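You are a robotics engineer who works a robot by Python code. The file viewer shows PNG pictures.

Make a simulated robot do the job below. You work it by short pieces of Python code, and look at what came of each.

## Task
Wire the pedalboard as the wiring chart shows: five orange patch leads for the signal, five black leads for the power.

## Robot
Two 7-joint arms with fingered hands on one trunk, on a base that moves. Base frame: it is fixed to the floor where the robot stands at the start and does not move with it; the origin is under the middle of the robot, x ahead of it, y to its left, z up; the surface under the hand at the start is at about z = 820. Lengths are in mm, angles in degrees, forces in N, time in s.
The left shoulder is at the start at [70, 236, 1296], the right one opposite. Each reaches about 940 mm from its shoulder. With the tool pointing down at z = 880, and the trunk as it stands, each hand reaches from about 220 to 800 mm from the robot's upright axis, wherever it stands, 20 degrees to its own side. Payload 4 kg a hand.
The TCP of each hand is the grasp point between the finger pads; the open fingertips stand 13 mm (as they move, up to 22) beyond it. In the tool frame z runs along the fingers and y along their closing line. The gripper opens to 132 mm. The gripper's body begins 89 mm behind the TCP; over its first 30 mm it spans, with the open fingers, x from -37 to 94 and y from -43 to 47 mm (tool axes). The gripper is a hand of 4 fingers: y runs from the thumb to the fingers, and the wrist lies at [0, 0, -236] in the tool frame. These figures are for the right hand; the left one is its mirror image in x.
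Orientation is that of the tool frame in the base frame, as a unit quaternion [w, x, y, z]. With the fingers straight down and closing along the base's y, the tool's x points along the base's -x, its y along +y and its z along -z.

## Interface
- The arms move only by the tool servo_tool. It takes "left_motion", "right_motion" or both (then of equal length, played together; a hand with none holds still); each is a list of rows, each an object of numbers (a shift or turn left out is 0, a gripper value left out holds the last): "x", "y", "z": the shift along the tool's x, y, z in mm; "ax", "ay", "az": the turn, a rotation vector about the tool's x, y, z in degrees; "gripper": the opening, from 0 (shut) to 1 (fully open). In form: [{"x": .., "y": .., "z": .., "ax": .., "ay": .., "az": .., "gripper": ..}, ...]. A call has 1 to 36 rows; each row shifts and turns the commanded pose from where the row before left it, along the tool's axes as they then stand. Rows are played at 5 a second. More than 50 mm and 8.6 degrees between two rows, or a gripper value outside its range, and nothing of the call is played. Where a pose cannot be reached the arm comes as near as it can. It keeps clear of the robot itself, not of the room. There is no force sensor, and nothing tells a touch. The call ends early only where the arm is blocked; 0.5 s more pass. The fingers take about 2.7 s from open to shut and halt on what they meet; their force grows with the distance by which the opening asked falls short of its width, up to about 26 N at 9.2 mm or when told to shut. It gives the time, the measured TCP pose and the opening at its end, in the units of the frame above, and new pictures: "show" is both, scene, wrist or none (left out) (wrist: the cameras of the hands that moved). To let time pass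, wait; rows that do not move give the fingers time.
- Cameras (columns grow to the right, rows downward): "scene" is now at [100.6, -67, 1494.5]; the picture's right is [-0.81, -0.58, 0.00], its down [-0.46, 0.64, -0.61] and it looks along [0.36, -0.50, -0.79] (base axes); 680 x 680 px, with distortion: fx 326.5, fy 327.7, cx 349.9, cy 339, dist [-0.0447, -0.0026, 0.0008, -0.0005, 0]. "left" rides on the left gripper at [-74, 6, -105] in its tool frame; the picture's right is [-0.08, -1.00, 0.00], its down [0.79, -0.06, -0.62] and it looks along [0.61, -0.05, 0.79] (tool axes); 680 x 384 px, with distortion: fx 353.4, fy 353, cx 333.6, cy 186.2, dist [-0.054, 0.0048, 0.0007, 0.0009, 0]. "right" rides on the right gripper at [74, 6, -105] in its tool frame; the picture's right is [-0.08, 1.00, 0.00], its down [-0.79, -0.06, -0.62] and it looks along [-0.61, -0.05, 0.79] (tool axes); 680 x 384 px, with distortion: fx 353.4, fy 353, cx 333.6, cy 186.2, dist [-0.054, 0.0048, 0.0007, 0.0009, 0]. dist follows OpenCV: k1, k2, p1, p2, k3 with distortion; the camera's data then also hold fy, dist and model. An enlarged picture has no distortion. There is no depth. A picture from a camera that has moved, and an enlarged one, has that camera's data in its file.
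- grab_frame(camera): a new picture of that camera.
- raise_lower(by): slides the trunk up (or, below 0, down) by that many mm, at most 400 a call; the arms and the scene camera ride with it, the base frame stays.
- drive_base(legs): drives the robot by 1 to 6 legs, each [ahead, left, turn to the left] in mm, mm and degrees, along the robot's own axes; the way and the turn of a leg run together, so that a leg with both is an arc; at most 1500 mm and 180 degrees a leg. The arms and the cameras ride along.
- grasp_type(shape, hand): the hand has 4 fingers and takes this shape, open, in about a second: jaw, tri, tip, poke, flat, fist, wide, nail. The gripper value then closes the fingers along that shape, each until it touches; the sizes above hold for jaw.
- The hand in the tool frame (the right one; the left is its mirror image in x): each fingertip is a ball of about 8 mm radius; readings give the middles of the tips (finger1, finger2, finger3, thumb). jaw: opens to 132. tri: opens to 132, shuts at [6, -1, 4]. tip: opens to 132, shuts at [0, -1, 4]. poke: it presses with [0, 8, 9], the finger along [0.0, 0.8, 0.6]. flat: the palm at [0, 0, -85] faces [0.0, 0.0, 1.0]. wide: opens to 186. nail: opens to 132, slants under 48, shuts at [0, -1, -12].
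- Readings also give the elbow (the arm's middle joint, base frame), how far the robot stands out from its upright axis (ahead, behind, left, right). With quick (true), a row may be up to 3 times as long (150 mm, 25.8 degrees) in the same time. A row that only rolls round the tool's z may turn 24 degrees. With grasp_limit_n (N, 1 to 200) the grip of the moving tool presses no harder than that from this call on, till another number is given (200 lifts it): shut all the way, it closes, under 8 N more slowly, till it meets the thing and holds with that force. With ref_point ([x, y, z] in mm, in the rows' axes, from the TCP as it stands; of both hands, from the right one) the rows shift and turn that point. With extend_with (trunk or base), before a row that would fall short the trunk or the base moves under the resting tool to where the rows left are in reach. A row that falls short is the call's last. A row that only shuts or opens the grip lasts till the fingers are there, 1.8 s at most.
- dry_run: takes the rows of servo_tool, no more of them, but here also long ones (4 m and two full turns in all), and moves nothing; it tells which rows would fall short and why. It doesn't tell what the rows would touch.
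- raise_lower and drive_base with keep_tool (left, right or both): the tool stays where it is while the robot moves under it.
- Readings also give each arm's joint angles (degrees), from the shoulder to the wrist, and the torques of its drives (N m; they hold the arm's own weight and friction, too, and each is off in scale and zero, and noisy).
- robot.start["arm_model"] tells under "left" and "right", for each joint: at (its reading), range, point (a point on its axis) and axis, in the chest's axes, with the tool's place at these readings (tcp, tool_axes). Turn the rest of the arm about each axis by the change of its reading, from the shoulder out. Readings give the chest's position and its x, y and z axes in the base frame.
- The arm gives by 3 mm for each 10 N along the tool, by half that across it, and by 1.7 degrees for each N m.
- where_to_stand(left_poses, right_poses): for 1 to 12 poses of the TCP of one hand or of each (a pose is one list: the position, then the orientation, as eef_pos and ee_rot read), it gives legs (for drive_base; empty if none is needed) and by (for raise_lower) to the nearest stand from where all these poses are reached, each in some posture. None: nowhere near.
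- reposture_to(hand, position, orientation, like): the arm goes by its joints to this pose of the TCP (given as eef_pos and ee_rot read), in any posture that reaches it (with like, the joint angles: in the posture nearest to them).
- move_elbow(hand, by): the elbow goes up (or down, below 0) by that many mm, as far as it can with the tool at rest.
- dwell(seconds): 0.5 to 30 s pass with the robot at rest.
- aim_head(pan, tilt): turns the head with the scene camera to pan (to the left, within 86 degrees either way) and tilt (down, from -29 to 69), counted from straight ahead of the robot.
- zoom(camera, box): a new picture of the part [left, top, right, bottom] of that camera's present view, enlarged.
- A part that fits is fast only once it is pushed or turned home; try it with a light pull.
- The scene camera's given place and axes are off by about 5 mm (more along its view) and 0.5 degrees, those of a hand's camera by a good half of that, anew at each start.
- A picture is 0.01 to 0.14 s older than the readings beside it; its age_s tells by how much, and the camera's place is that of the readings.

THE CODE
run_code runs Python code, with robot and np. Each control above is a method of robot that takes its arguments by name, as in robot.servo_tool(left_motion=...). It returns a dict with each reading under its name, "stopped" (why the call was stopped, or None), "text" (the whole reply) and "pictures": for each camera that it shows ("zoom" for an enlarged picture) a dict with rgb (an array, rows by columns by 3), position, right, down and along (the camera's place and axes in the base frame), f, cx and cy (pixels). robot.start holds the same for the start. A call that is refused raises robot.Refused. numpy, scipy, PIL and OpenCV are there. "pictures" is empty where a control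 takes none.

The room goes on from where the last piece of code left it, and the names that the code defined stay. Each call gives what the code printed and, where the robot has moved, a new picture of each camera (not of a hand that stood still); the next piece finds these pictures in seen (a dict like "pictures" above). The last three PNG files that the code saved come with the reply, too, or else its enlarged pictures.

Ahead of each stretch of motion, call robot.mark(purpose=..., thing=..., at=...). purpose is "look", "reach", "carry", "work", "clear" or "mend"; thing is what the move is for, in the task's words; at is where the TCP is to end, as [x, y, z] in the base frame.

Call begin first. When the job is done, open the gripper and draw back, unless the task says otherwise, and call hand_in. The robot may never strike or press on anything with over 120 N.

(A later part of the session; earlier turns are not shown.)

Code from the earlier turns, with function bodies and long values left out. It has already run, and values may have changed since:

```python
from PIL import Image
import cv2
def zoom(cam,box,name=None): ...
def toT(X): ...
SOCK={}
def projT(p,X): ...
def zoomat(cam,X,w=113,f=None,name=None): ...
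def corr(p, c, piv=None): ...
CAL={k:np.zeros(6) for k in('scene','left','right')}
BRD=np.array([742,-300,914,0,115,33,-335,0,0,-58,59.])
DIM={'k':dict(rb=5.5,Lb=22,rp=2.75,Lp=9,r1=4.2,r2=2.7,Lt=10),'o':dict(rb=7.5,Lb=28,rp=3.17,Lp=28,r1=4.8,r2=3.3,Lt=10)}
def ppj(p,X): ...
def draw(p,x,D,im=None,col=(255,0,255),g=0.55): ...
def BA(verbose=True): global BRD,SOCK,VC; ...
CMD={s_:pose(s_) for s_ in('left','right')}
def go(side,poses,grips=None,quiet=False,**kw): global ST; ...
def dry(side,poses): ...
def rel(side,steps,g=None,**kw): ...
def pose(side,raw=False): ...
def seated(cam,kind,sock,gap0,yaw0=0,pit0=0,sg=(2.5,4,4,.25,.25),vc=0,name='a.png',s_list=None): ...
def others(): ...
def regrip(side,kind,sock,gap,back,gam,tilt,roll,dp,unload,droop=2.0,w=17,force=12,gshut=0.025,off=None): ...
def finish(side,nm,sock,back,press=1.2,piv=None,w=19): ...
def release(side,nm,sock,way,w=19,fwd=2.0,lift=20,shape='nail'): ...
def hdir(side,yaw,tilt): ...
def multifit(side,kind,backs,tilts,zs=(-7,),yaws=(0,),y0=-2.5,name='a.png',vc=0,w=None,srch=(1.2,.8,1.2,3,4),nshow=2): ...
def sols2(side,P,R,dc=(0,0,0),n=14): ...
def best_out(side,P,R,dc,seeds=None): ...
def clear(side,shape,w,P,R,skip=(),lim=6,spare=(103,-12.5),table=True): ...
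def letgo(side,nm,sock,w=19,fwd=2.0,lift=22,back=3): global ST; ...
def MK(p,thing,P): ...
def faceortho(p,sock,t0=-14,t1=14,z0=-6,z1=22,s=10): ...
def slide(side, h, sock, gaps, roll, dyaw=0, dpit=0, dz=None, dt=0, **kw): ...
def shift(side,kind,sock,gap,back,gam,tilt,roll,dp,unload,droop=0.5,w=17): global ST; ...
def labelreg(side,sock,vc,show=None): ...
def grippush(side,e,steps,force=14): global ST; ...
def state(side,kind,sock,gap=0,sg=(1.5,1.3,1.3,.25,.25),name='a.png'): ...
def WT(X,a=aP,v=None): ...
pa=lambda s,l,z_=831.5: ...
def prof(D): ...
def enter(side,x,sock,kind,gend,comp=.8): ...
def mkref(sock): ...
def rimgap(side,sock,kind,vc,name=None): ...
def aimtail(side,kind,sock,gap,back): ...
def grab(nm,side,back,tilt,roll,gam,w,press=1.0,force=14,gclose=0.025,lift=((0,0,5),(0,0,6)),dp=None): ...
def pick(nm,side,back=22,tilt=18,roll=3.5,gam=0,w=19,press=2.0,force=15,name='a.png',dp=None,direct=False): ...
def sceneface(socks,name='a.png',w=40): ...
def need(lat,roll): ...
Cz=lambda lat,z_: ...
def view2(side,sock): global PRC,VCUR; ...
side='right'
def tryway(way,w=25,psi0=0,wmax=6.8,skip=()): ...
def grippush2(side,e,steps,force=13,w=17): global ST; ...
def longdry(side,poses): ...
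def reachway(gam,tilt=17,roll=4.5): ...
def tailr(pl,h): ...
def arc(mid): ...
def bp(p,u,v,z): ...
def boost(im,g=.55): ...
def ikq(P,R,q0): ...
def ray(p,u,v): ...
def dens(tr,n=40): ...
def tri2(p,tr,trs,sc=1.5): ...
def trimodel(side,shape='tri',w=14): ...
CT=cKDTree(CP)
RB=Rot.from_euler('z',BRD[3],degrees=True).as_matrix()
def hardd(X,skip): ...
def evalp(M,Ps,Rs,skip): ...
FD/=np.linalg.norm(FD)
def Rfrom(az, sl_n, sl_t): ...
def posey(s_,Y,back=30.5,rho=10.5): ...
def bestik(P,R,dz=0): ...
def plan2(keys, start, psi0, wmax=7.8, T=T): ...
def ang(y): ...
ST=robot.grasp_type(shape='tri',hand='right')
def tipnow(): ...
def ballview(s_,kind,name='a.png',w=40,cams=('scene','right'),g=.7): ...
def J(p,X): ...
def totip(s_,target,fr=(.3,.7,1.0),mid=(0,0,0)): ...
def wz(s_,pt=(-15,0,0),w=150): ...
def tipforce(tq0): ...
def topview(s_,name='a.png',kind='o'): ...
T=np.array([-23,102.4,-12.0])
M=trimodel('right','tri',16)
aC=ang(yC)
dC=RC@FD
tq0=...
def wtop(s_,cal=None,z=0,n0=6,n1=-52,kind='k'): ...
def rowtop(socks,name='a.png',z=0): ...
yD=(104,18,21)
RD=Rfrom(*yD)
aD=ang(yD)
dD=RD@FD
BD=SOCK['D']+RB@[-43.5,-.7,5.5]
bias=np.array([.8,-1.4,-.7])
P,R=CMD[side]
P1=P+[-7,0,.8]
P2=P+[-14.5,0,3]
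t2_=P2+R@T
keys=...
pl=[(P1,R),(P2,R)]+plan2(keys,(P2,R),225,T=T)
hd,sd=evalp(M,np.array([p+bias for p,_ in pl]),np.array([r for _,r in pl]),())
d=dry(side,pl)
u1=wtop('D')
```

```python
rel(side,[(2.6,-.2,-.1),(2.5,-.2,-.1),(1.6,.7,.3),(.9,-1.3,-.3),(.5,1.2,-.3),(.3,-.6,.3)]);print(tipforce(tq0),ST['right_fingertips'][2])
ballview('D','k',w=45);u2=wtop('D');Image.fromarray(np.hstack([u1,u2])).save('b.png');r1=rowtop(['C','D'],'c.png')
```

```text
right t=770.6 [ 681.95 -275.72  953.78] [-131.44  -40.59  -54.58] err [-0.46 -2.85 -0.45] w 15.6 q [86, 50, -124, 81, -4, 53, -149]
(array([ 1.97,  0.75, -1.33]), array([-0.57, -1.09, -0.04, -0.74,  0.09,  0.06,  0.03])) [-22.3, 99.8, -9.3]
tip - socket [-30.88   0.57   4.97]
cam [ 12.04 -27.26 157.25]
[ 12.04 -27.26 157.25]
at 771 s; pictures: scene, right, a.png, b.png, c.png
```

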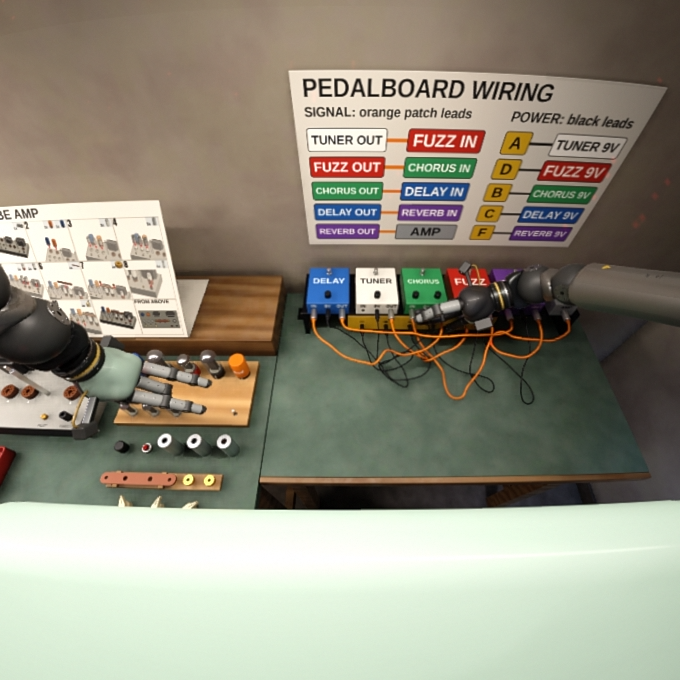

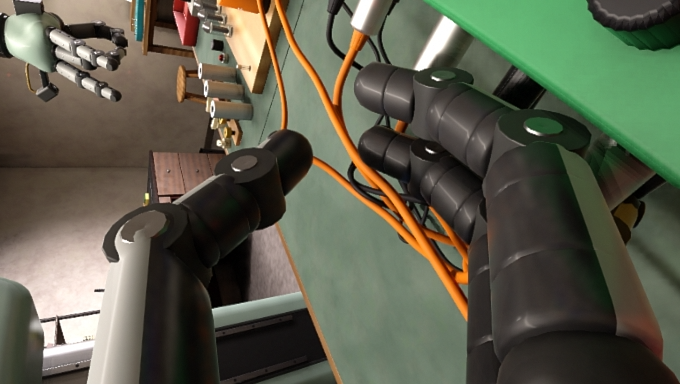

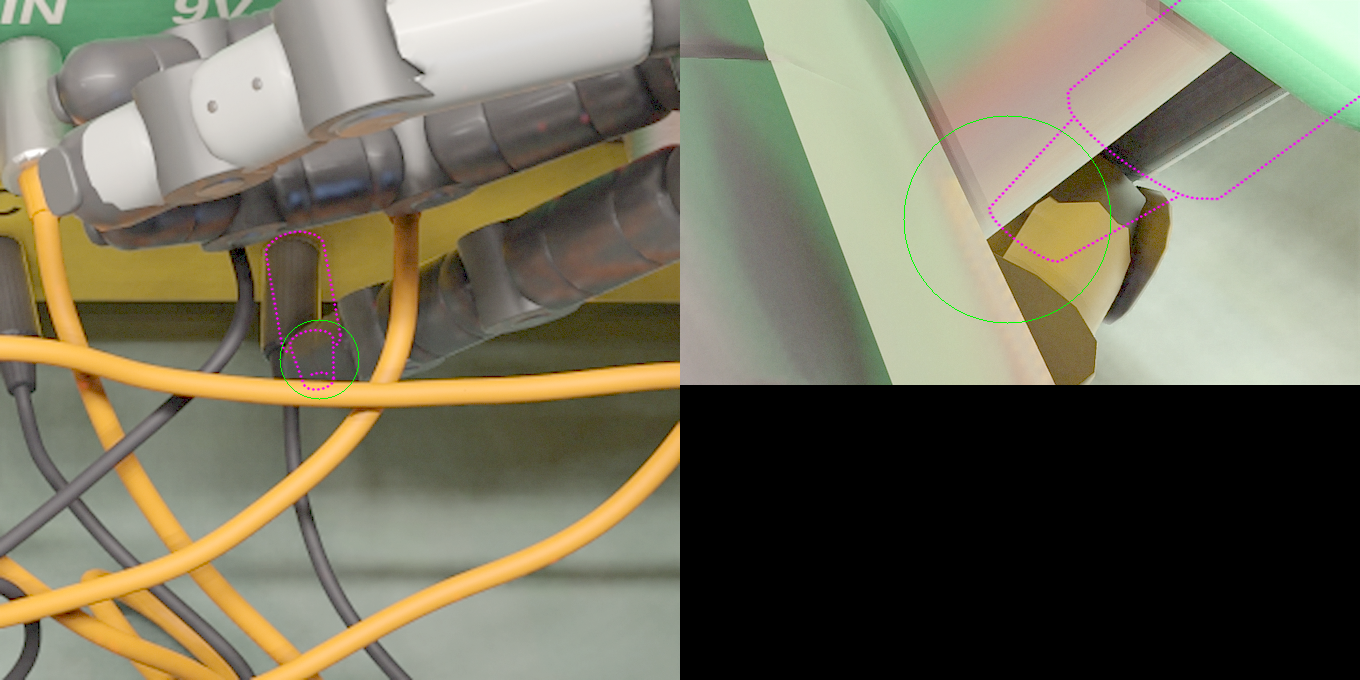

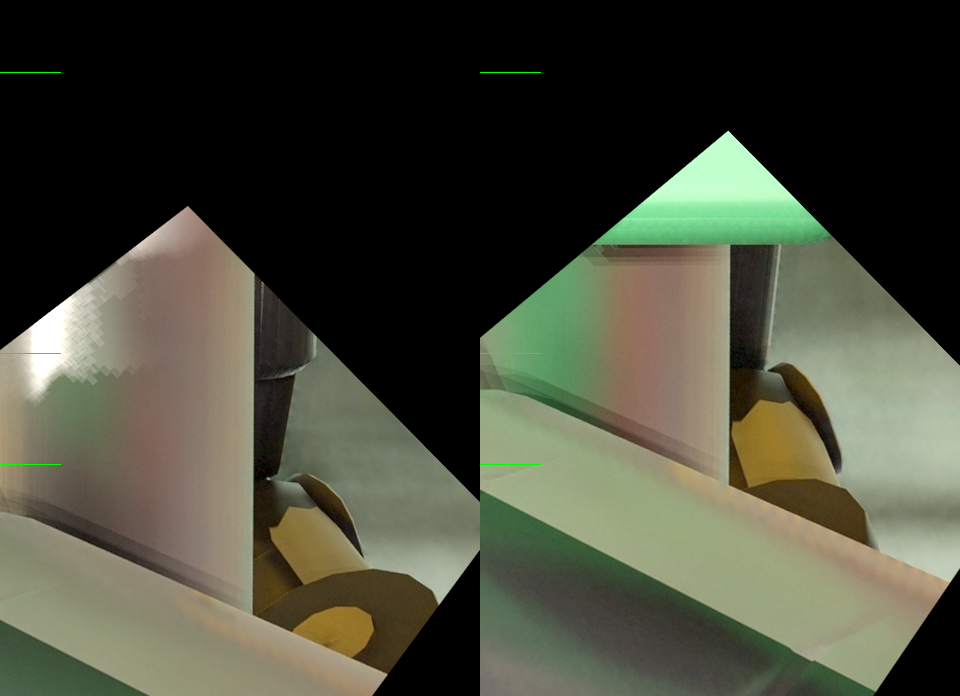

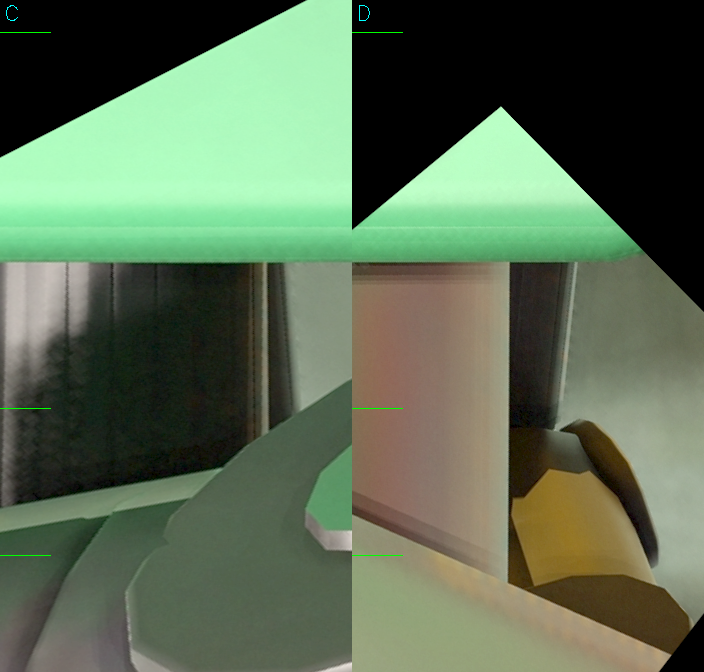

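```python
sceneface(['C','D'],'b.png');ballview('D','k',w=30,cams=('scene',))
x,y,im=seated('scene','k','D',0,-5,5,sg=(1.5,4,4,.25,.25),vc=VC[('scene',2)],s_list=(-8,),name='c.png')
```

```text
tip - socket [-30.88   0.57   4.97]
D gap -1.73 yaw -5.0 pitch 1.1 off [0.06 0.08] score 0.42
at 771 s; pictures: b.png, a.png, c.png
```

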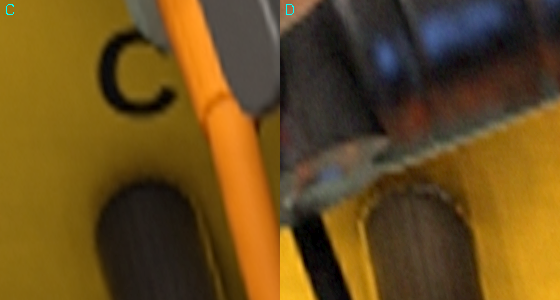

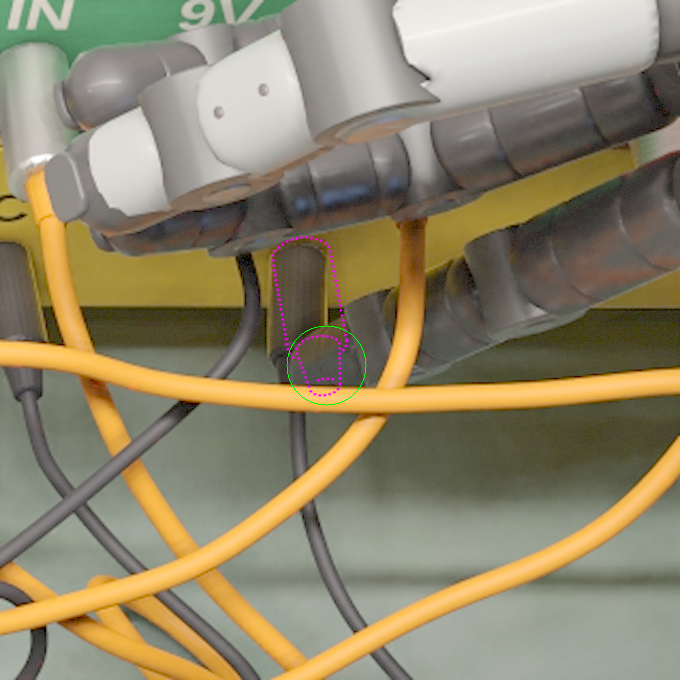

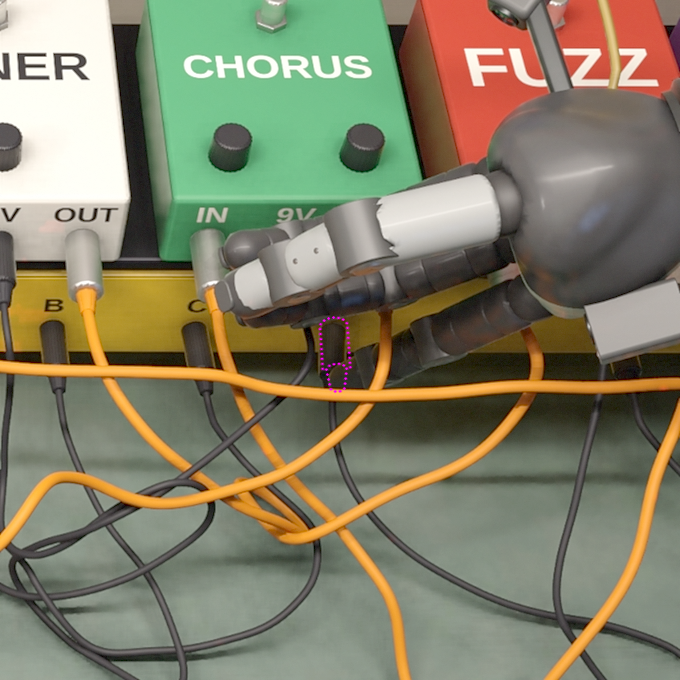

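```python
def sview(socks,name='a.png'):
    ims=[]
    for s_ in socks:
        f=corr(robot.grab_frame(camera='scene')['pictures']['scene'],CAL['scene']+VC[('scene',2)]);u,v=projT(f,SOCK[s_]-[14,0,0])[0]
        p=corr(zoom('scene',[u-19,v-19,u+19,v+19]),CAL['scene']+VC[('scene',2)]);p['rgb']=boost(p['rgb'],.55)
        im=draw(p,np.r_[SOCK[s_]+[.5,0,0],BRD[3],0],DIM['k']);c_=ppj(p,(SOCK[s_]-[14,0,0])[None])[0].astype(int)
        ims.append(cv2.resize(im[max(0,c_[1]-200):c_[1]+180,c_[0]-85:c_[0]+85],(340,760),interpolation=cv2.INTER_CUBIC))
    Image.fromarray(np.hstack(ims)).save(name)
sview(['A','B','C','D'])
```

```text
at 771 s; pictures: a.png
```

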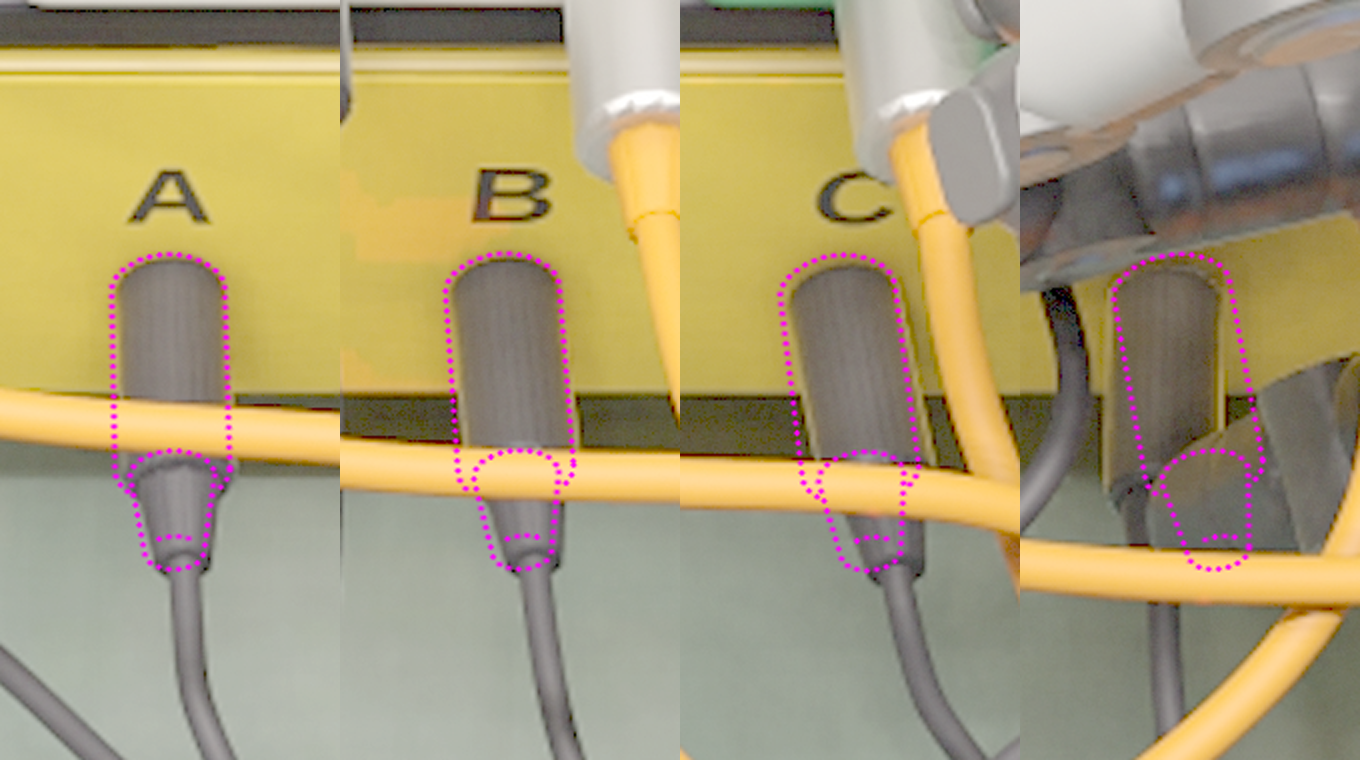

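```python
MK('mend','black plug in supply socket D (finger slipped off its tail)',CMD[side][0]+[-16.5,.5,0])
rel(side,[(-1.5,-2,3),(-4,-1,2),(-6,0,0),(-4,2,-1.5),(-1,1.5,-3.5)]);tq0=np.array(ST['right_joint torques']);print(ST['right_fingertips'][2])
def ball2(s_,name='a.png'):
    B=tipnow();f=corr(robot.grab_frame(camera='scene')['pictures']['scene'],CAL['scene']+VC[('scene',2)]);u,v=projT(f,SOCK[s_]-[22,0,0])[0]
    p=corr(zoom('scene',[u-19,v-19,u+19,v+19]),CAL['scene']+VC[('scene',2)]);p['rgb']=boost(np.mean([zoom('scene',[u-19,v-19,u+19,v+19])['rgb'] for _ in range(3)],0),.5)
    im=draw(p,np.r_[SOCK[s_]+[.5,0,0],BRD[3],0],DIM['k']).copy();c_=ppj(p,(SOCK[s_]-[22,0,0])[None])[0].astype(int);ub=ppj(p,B[None])[0]
    cv2.circle(im,(int(round(ub[0])),int(round(ub[1]))),int(7.8*p['f']/np.linalg.norm(B-toT(p['position']))),(0,255,0),1)
    a_=cv2.resize(im[c_[1]-174:c_[1]+174,c_[0]-130:c_[0]+130],(520,696),interpolation=cv2.INTER_CUBIC);b_=wtop(s_).copy()
    pw_=corr(robot.grab_frame(camera=side)['pictures'][side],CAL[side]);o=toT(pw_['position']);X=(o+(B-o)*(SOCK[s_][2]-o[2])/(B[2]-o[2])-SOCK[s_])@RB
    cv2.circle(b_,(int((22-X[1])*12),int((6-X[0])*12)),int(7.8*12*(SOCK[s_][2]-o[2])/(B[2]-o[2])),(0,255,0),1);cv2.line(b_,(264,200),(264,260),(0,255,0),1)
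    Image.fromarray(np.hstack([a_,b_])).save(name);print('tip - socket',(B-SOCK[s_])@RB,'cmd tip',(CMD[side][0]+CMD[side][1]@T-SOCK[s_])@RB);return np.hstack([a_,b_])
v0=ball2('D')
```

```text
right t=772.0 [ 665.33 -275.27  953.87] [-130.41  -41.43  -54.68] err [-0.57 -2.9  -0.35] w 15.6 q [86, 52, -125, 85, -4, 51, -150]
[-22.3, 99.8, -9.3]
cam [ -4.3  -27.1  157.02]
tip - socket [-46.84   1.71   4.79] cmd tip [-45.91   0.76   4.03]
at 772 s; pictures: scene, right, a.png
```

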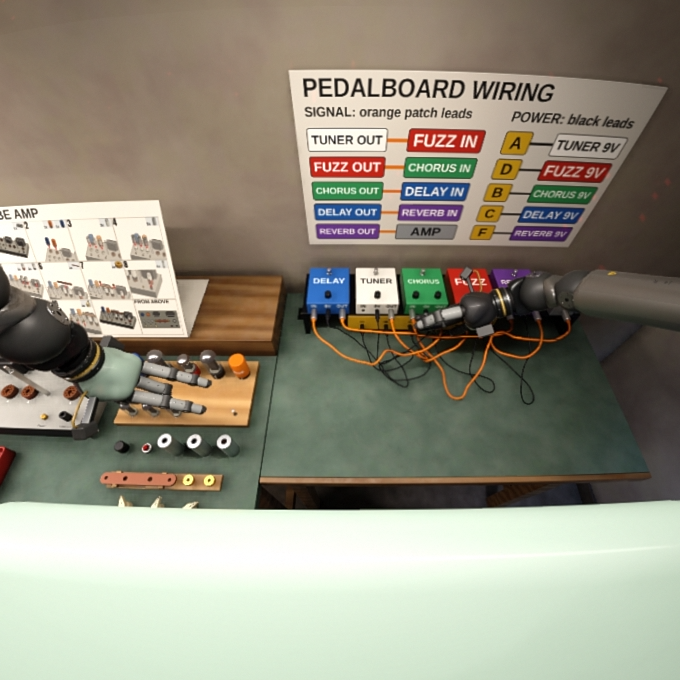

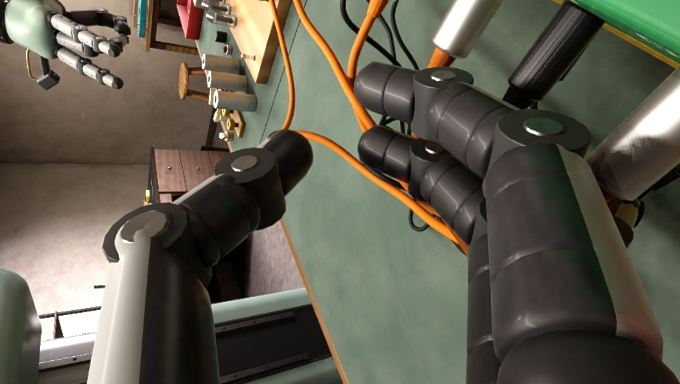

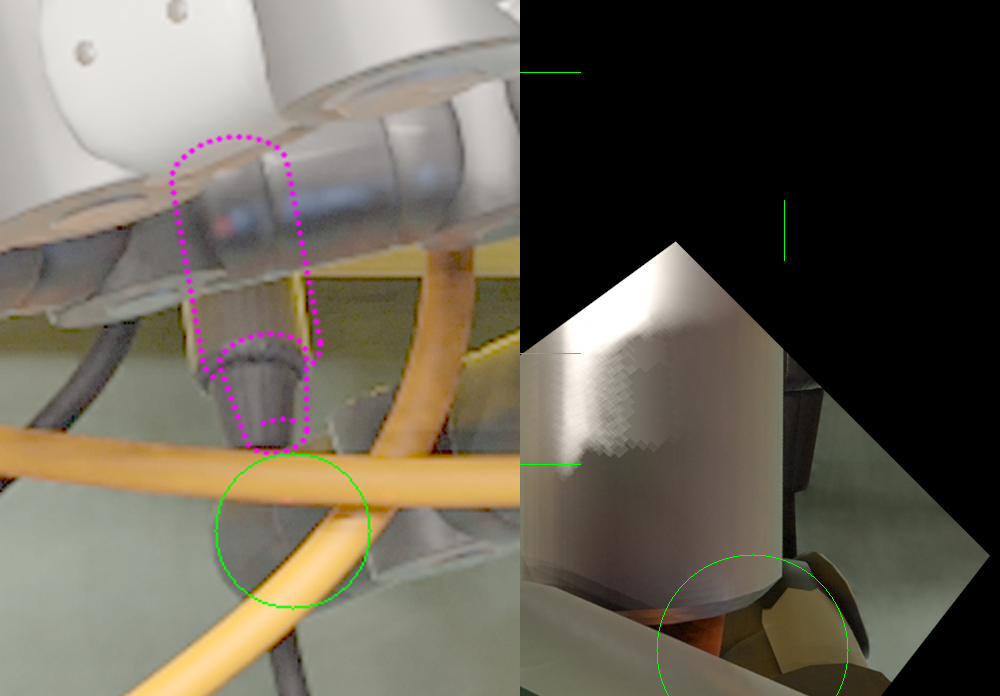

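```python
MK('work','black plug in supply socket D (press home)',CMD[side][0]+[16,-1.7,-4.7])
rel(side,[(1.2,-.4,-3.0),(2.2,-.4,-2.8),(2.2,0,0),(2.0,0,0),(1.4,0,0)]);print(tipforce(tq0),ST['right_fingertips'][2]);v1=ball2('D')
```

```text
right t=773.5 [ 671.31 -273.95  946.93] [-131.99  -40.1   -55.33] err [-3.59 -0.78 -1.5 ] w 15.7 q [85, 51, -124, 82, -4, 52, -149]
(array([ 6.34, -3.19,  0.61]), array([-0.6 , -0.26,  0.39, -0.08,  0.12, -0.16,  0.06])) [-23.3, 102.9, -13.1]
cam [  2.01 -25.9  149.33]
tip - socket [-42.21  -2.18  -3.69] cmd tip [-36.91   0.01  -1.77]
at 774 s; pictures: scene, right, a.png
```

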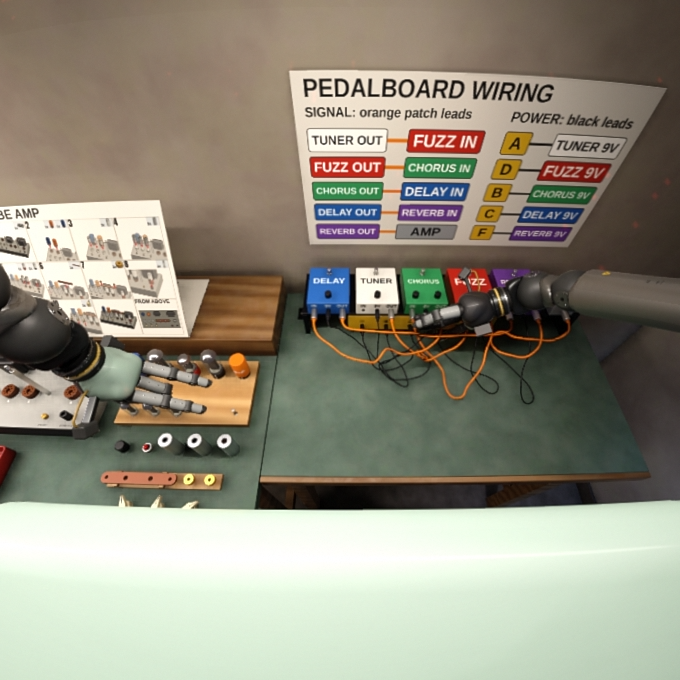

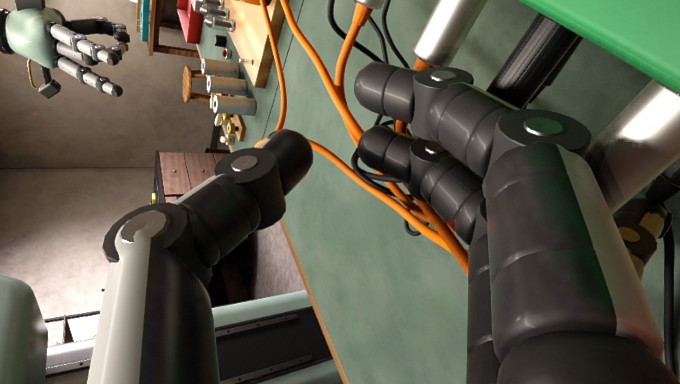

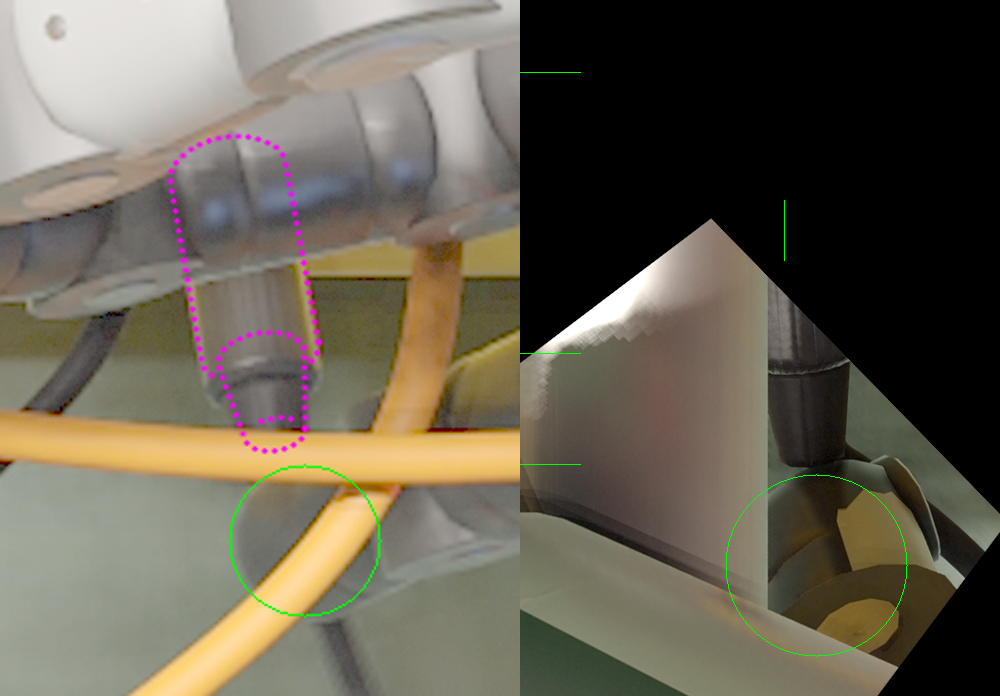

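```python
rel(side,[(.8,.9,1.6),(1.0,.8,1.6),(1.0,.6,1.2)]);print(tipforce(tq0),ST['right_fingertips'][2]);v2=ball2('D')
```

```text
right t=775.1 [ 672.67 -272.48  950.44] [-133.2   -39.11  -56.12] err [-5.03 -1.62 -2.38] w 16.3 q [85, 51, -124, 82, -4, 52, -148]
(array([ 8.96, -2.43,  1.87]), array([-0.5 , -0.66,  0.24, -0.4 ,  0.04, -0.01,  0.03])) [-23.2, 106.7, -15.9]
cam [  4.02 -25.32 151.33]
tip - socket [-40.95  -4.61  -2.58] cmd tip [-34.12   2.33   2.63]
at 775 s; pictures: scene, a.png
```

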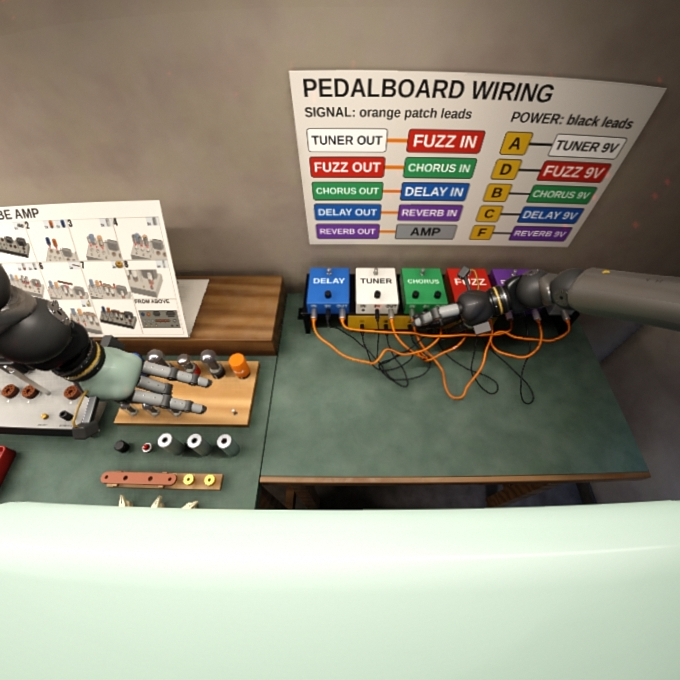

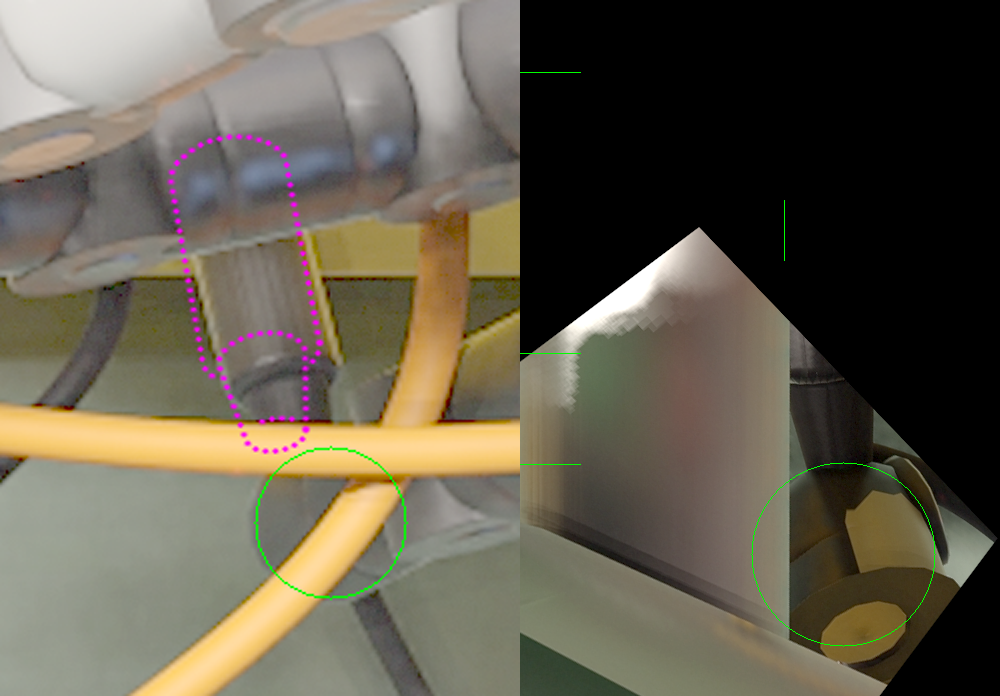

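```python
P,R=pose(side);C_,r_,tag=M;X=P+C_@R.T;ob=hardd(X,('k4a',));out={}
for nm,d in ob.items():
    d=d-r_
    for i in np.where(d<16)[0]:out[tag[i]+'/'+nm]=min(out.get(tag[i]+'/'+nm,99),round(float(d[i]),1))
print(out);sd=CT.query(X)[0]-r_-2.6;print([(tag[i],np.round(X[i]).tolist(),round(sd[i],1)) for i in np.argsort(sd)[:6]]);print(ST['right_fingertips'],R@np.array([0,-FD[2],FD[1]]))
p_=zoomat('scene',np.array([680,-345,915.]),70);Image.fromarray(cv2.resize(boost(p_['rgb'],.6),None,fx=1.5,fy=1.5,interpolation=cv2.INTER_CUBIC)).save('a.png')
Image.fromarray(cv2.resize(boost(zoom(side,[440,60,680,384])['rgb'],.6),None,fx=1.5,fy=1.5)).save('b.png')
```

```text
{'fmid/o1a': 0.8, 'fprox/o1a': 0.3, 'gmid/o1a': 3.8, 'gprox/o1a': 3.3, 'front/o1a': 15.4, 'gtip/o2b': 11.4, 'gdist/o2b': 10.2, 'gmid/o2b': 12.3, 'fdist/k3b': 11.7, 'fmid/k3b': 8.6, 'gdist/k3b': 7.2, 'gmid/k3b': 3.2, 'gprox/k3b': 14.1, 'gmid/pedals': 13.3, 'gprox/pedals': 12.8}
[('fprox', [692.0, -326.0, 932.0], np.float64(-2.5)), ('fmid', [692.0, -326.0, 932.0], np.float64(-2.0)), ('fmid', [687.0, -300.0, 930.0], np.float64(0.2)), ('fmid', [685.0, -293.0, 930.0], np.float64(0.5)), ('fmid', [691.0, -320.0, 931.0], np.float64(0.8)), ('front', [676.0, -350.0, 923.0], np.float64(1.8))]
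[[22.8, 16.7, 4.7], [-0.3, 17.2, 4.7], [-23.2, 106.7, -15.9], [0.0, -18.9, 3.9]] [-0.31  0.92  0.26]
at 775 s; pictures: a.png, b.png
```

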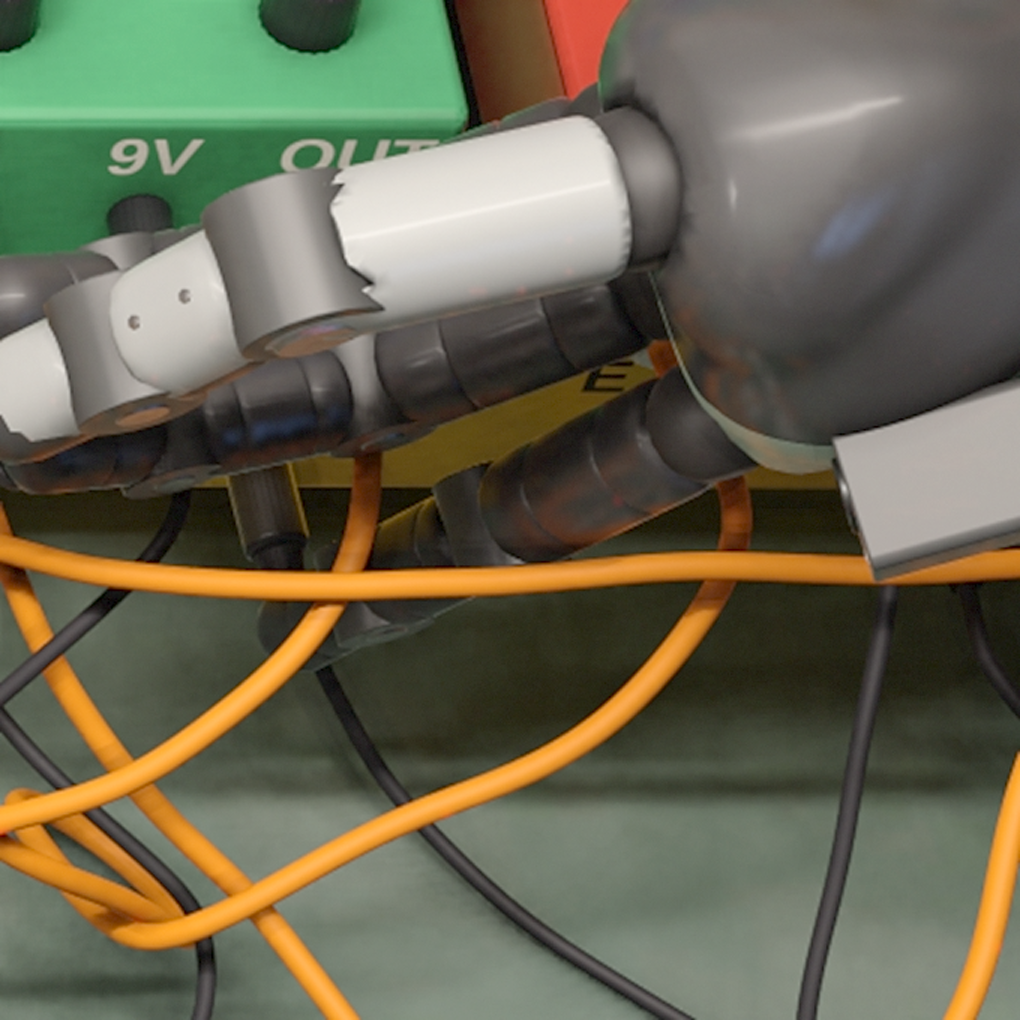

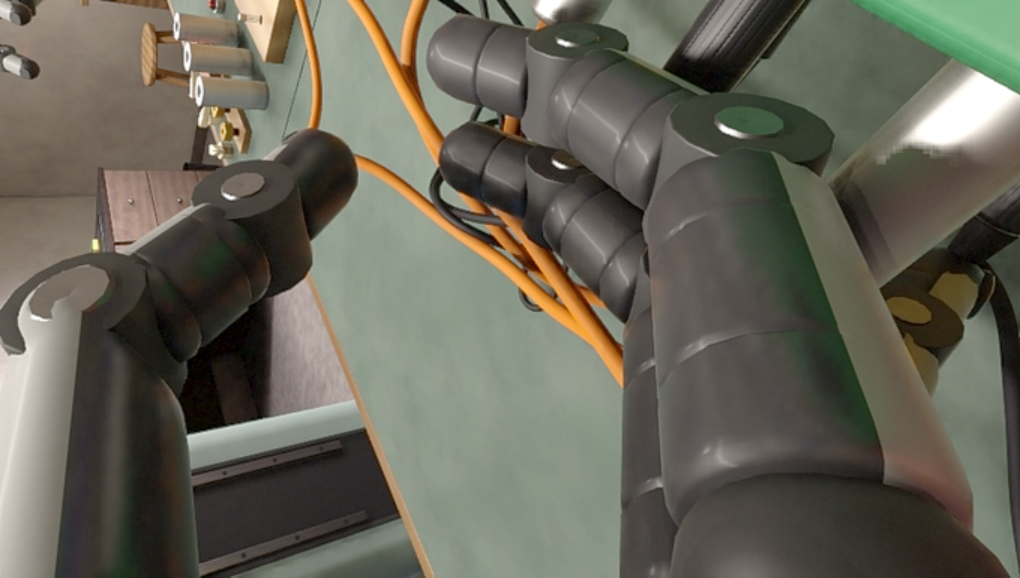

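```python
rel(side,[(0,1.5,.8),(0,1.5,.7)]);print(tipforce(tq0),ST['right_fingertips']);v3=ball2('D')
```

```text
right t=776.0 [ 673.52 -270.43  951.21] [-133.65  -38.69  -56.22] err [-4.18 -2.57 -3.12] w 16.0 q [85, 51, -124, 82, -4, 52, -147]
(array([ 9.44, -0.97,  2.33]), array([-0.07, -0.22, -0.03, -0.16,  0.01,  0.02,  0.  ])) [[22.8, 16.7, 4.7], [-0.1, 16.4, 4.1], [-23.0, 107.0, -17.9], [0.0, -18.9, 3.9]]
cam [  5.   -23.27 151.96]
tip - socket [-40.19  -4.63  -1.11] cmd tip [-34.14   5.33   4.13]
at 776 s; pictures: scene, a.png
```

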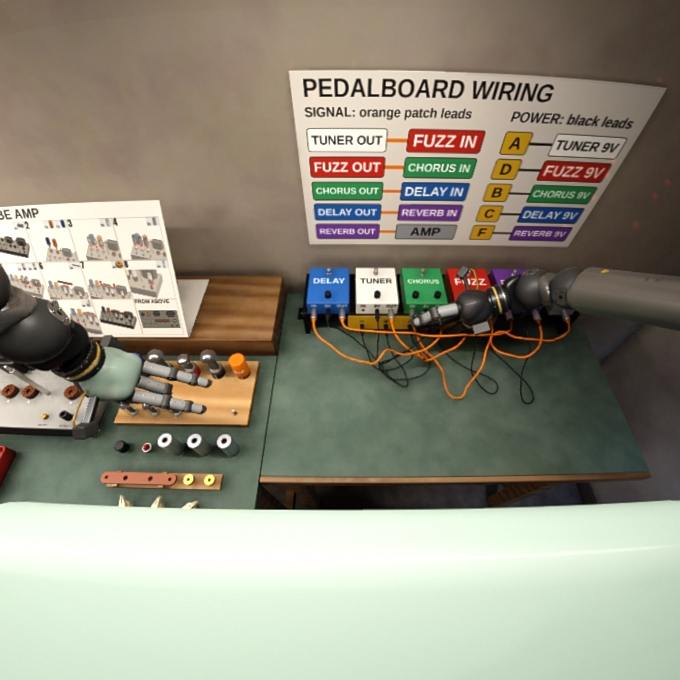

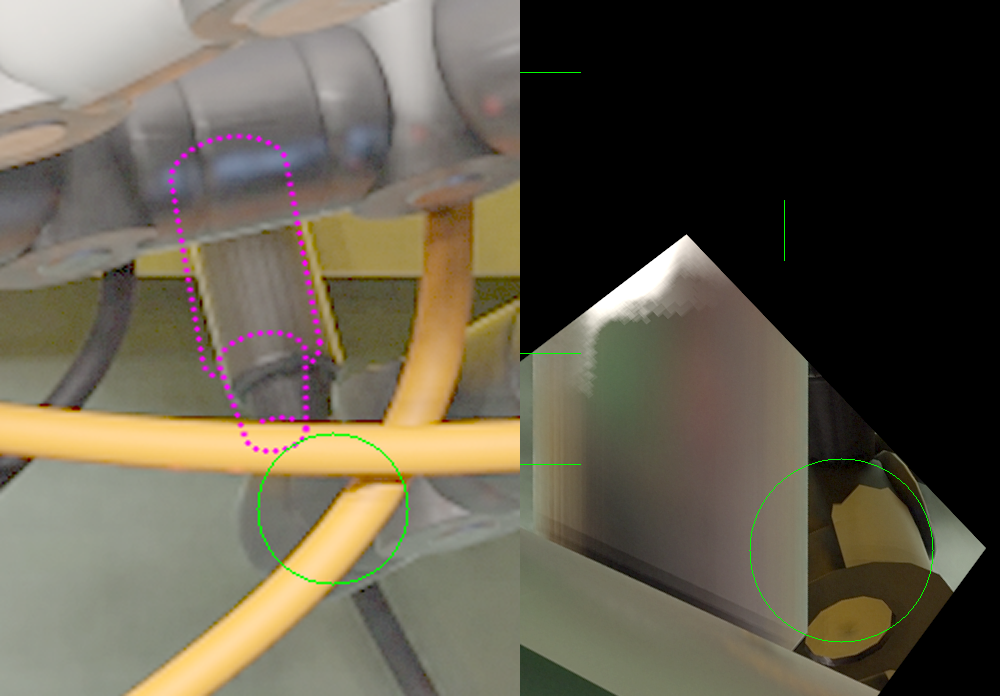

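```python
rel(side,[(0,1.0,1.2),(0,1.0,1.2)]);print(tipforce(tq0),ST['right_fingertips']);v4=ball2('D')
```

```text
right t=776.9 [ 673.03 -267.84  953.52] [-133.87  -38.51  -56.39] err [-4.68 -1.98 -3.2 ] w 16.3 q [85, 51, -123, 83, -5, 52, -147]
(array([10.37, -1.13,  2.76]), array([-0.21, -0.47,  0.09, -0.31, -0.02,  0.05,  0.  ])) [[22.8, 16.7, 4.7], [-0.1, 16.4, 4.1], [-22.7, 107.1, -17.9], [0.0, -18.9, 3.9]]
cam [  4.62 -20.81 153.98]
tip - socket [-40.76  -1.97   1.1 ] cmd tip [-34.15   7.33   6.53]
at 777 s; pictures: scene, a.png
```

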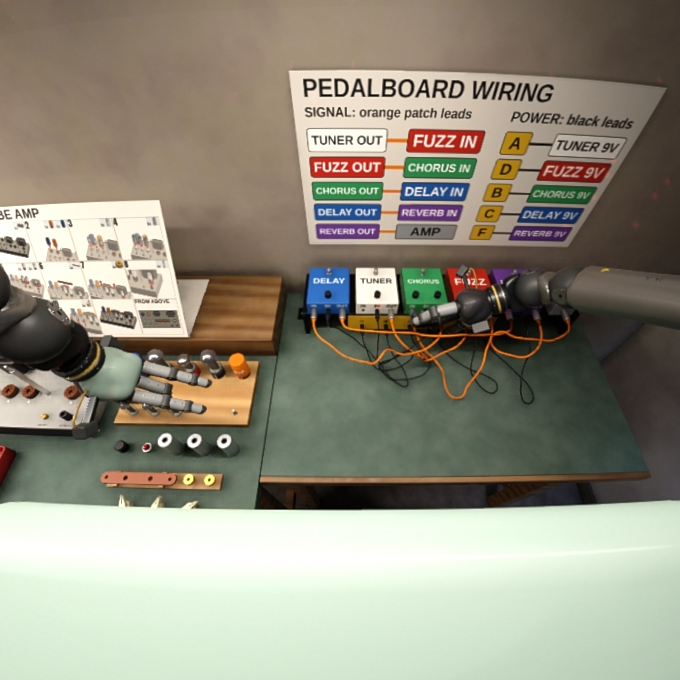

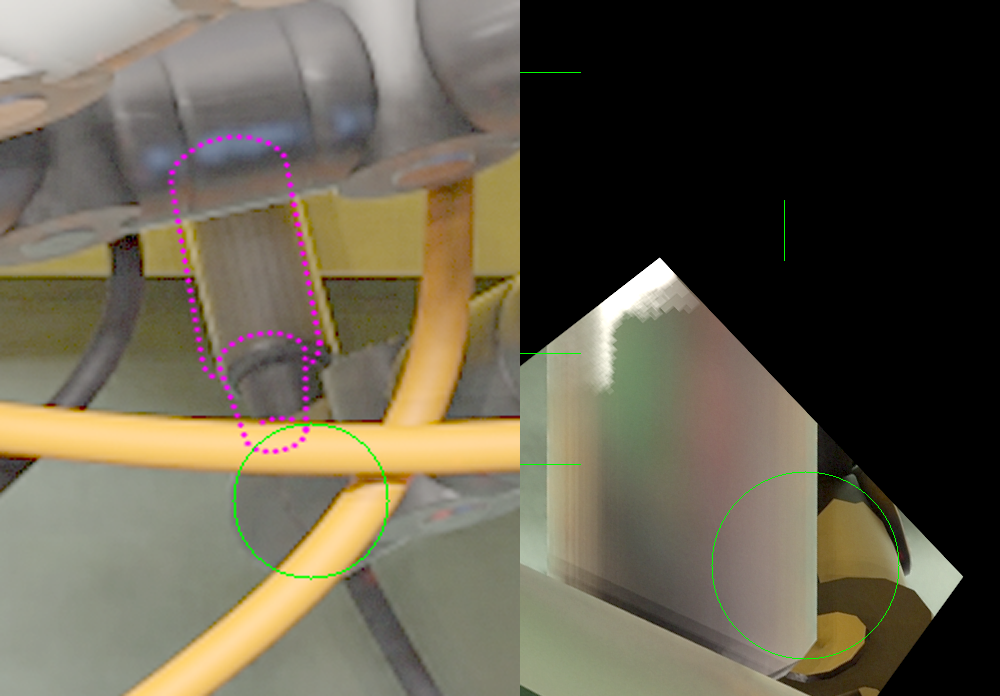

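```python
rel(side,[(.5,1.1,.8),(.5,1.1,.7)]);print(tipforce(tq0),ST['right_fingertips']);v5=ball2('D')
```

```text
right t=777.8 [ 673.42 -266.14  955.63] [-133.99  -38.36  -56.35] err [-5.29 -2.48 -2.6 ] w 16.3 q [86, 51, -123, 83, -5, 52, -147]
(array([10.48, -0.58,  1.86]), array([ 0.86,  0.28, -0.26,  0.27, -0.09,  0.05, -0.03])) [[22.8, 16.7, 4.7], [-0.1, 16.4, 4.1], [-22.8, 107.3, -18.0], [0.0, -18.9, 3.9]]
cam [  5.05 -19.01 156.18]
tip - socket [-40.42  -0.59   3.13] cmd tip [-33.17   9.54   8.03]
at 778 s; pictures: scene, a.png
```

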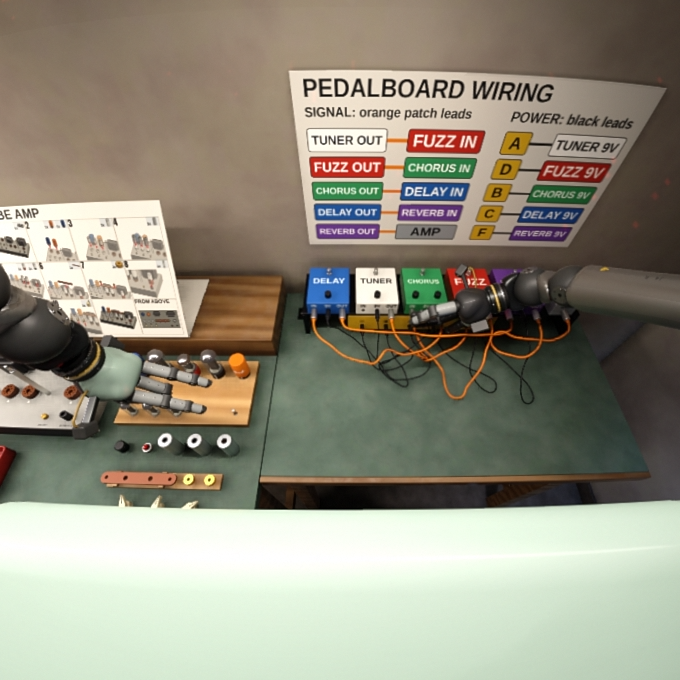

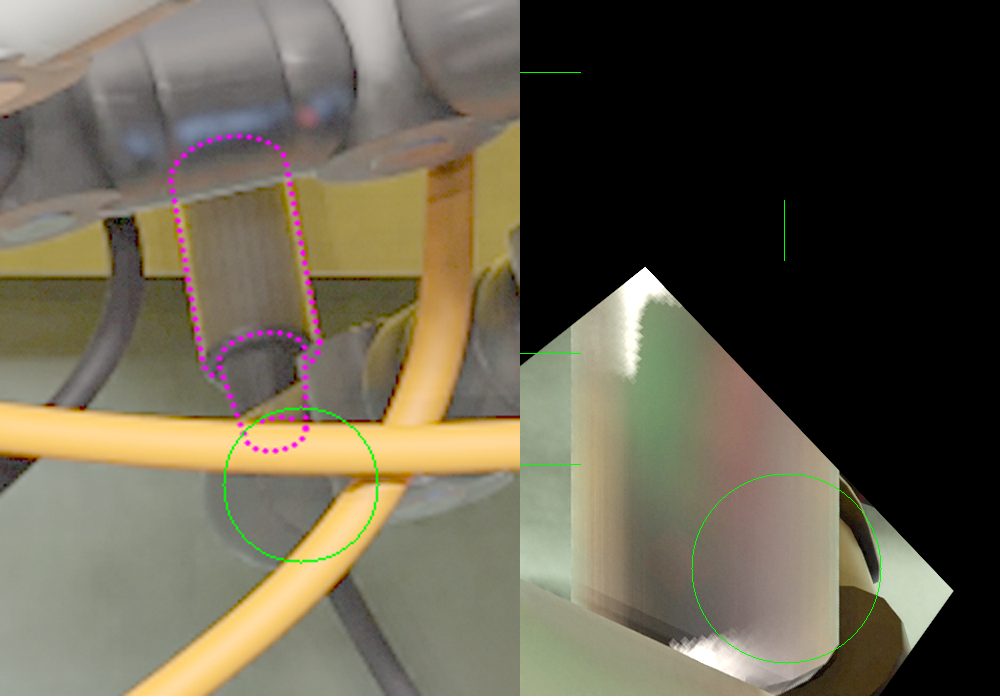

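```python
MK('clear','black plug in supply socket D',CMD[side][0]+[-14,-1,-3])
rel(side,[(-2.4,-.3,-.7),(-2.4,-.3,-.7)]);print(tipforce(tq0),ST['right_fingertips']);v6=ball2('D')
```

```text
right t=778.7 [ 672.04 -265.95  954.51] [-132.57  -39.52  -55.88] err [-1.87 -1.69 -2.31] w 16.3 q [86, 51, -124, 84, -5, 51, -148]
(array([ 6.52, -0.94,  1.53]), array([ 0.49,  0.34, -0.37,  0.15, -0.04,  0.08, -0.03])) [[22.8, 16.7, 4.7], [-0.1, 16.4, 4.1], [-23.3, 107.9, -17.6], [0.0, -18.9, 3.9]]
cam [  3.41 -18.45 155.8 ]
tip - socket [-40.31   0.04   1.33] cmd tip [-37.96   8.91   6.63]
at 779 s; pictures: scene, a.png
```

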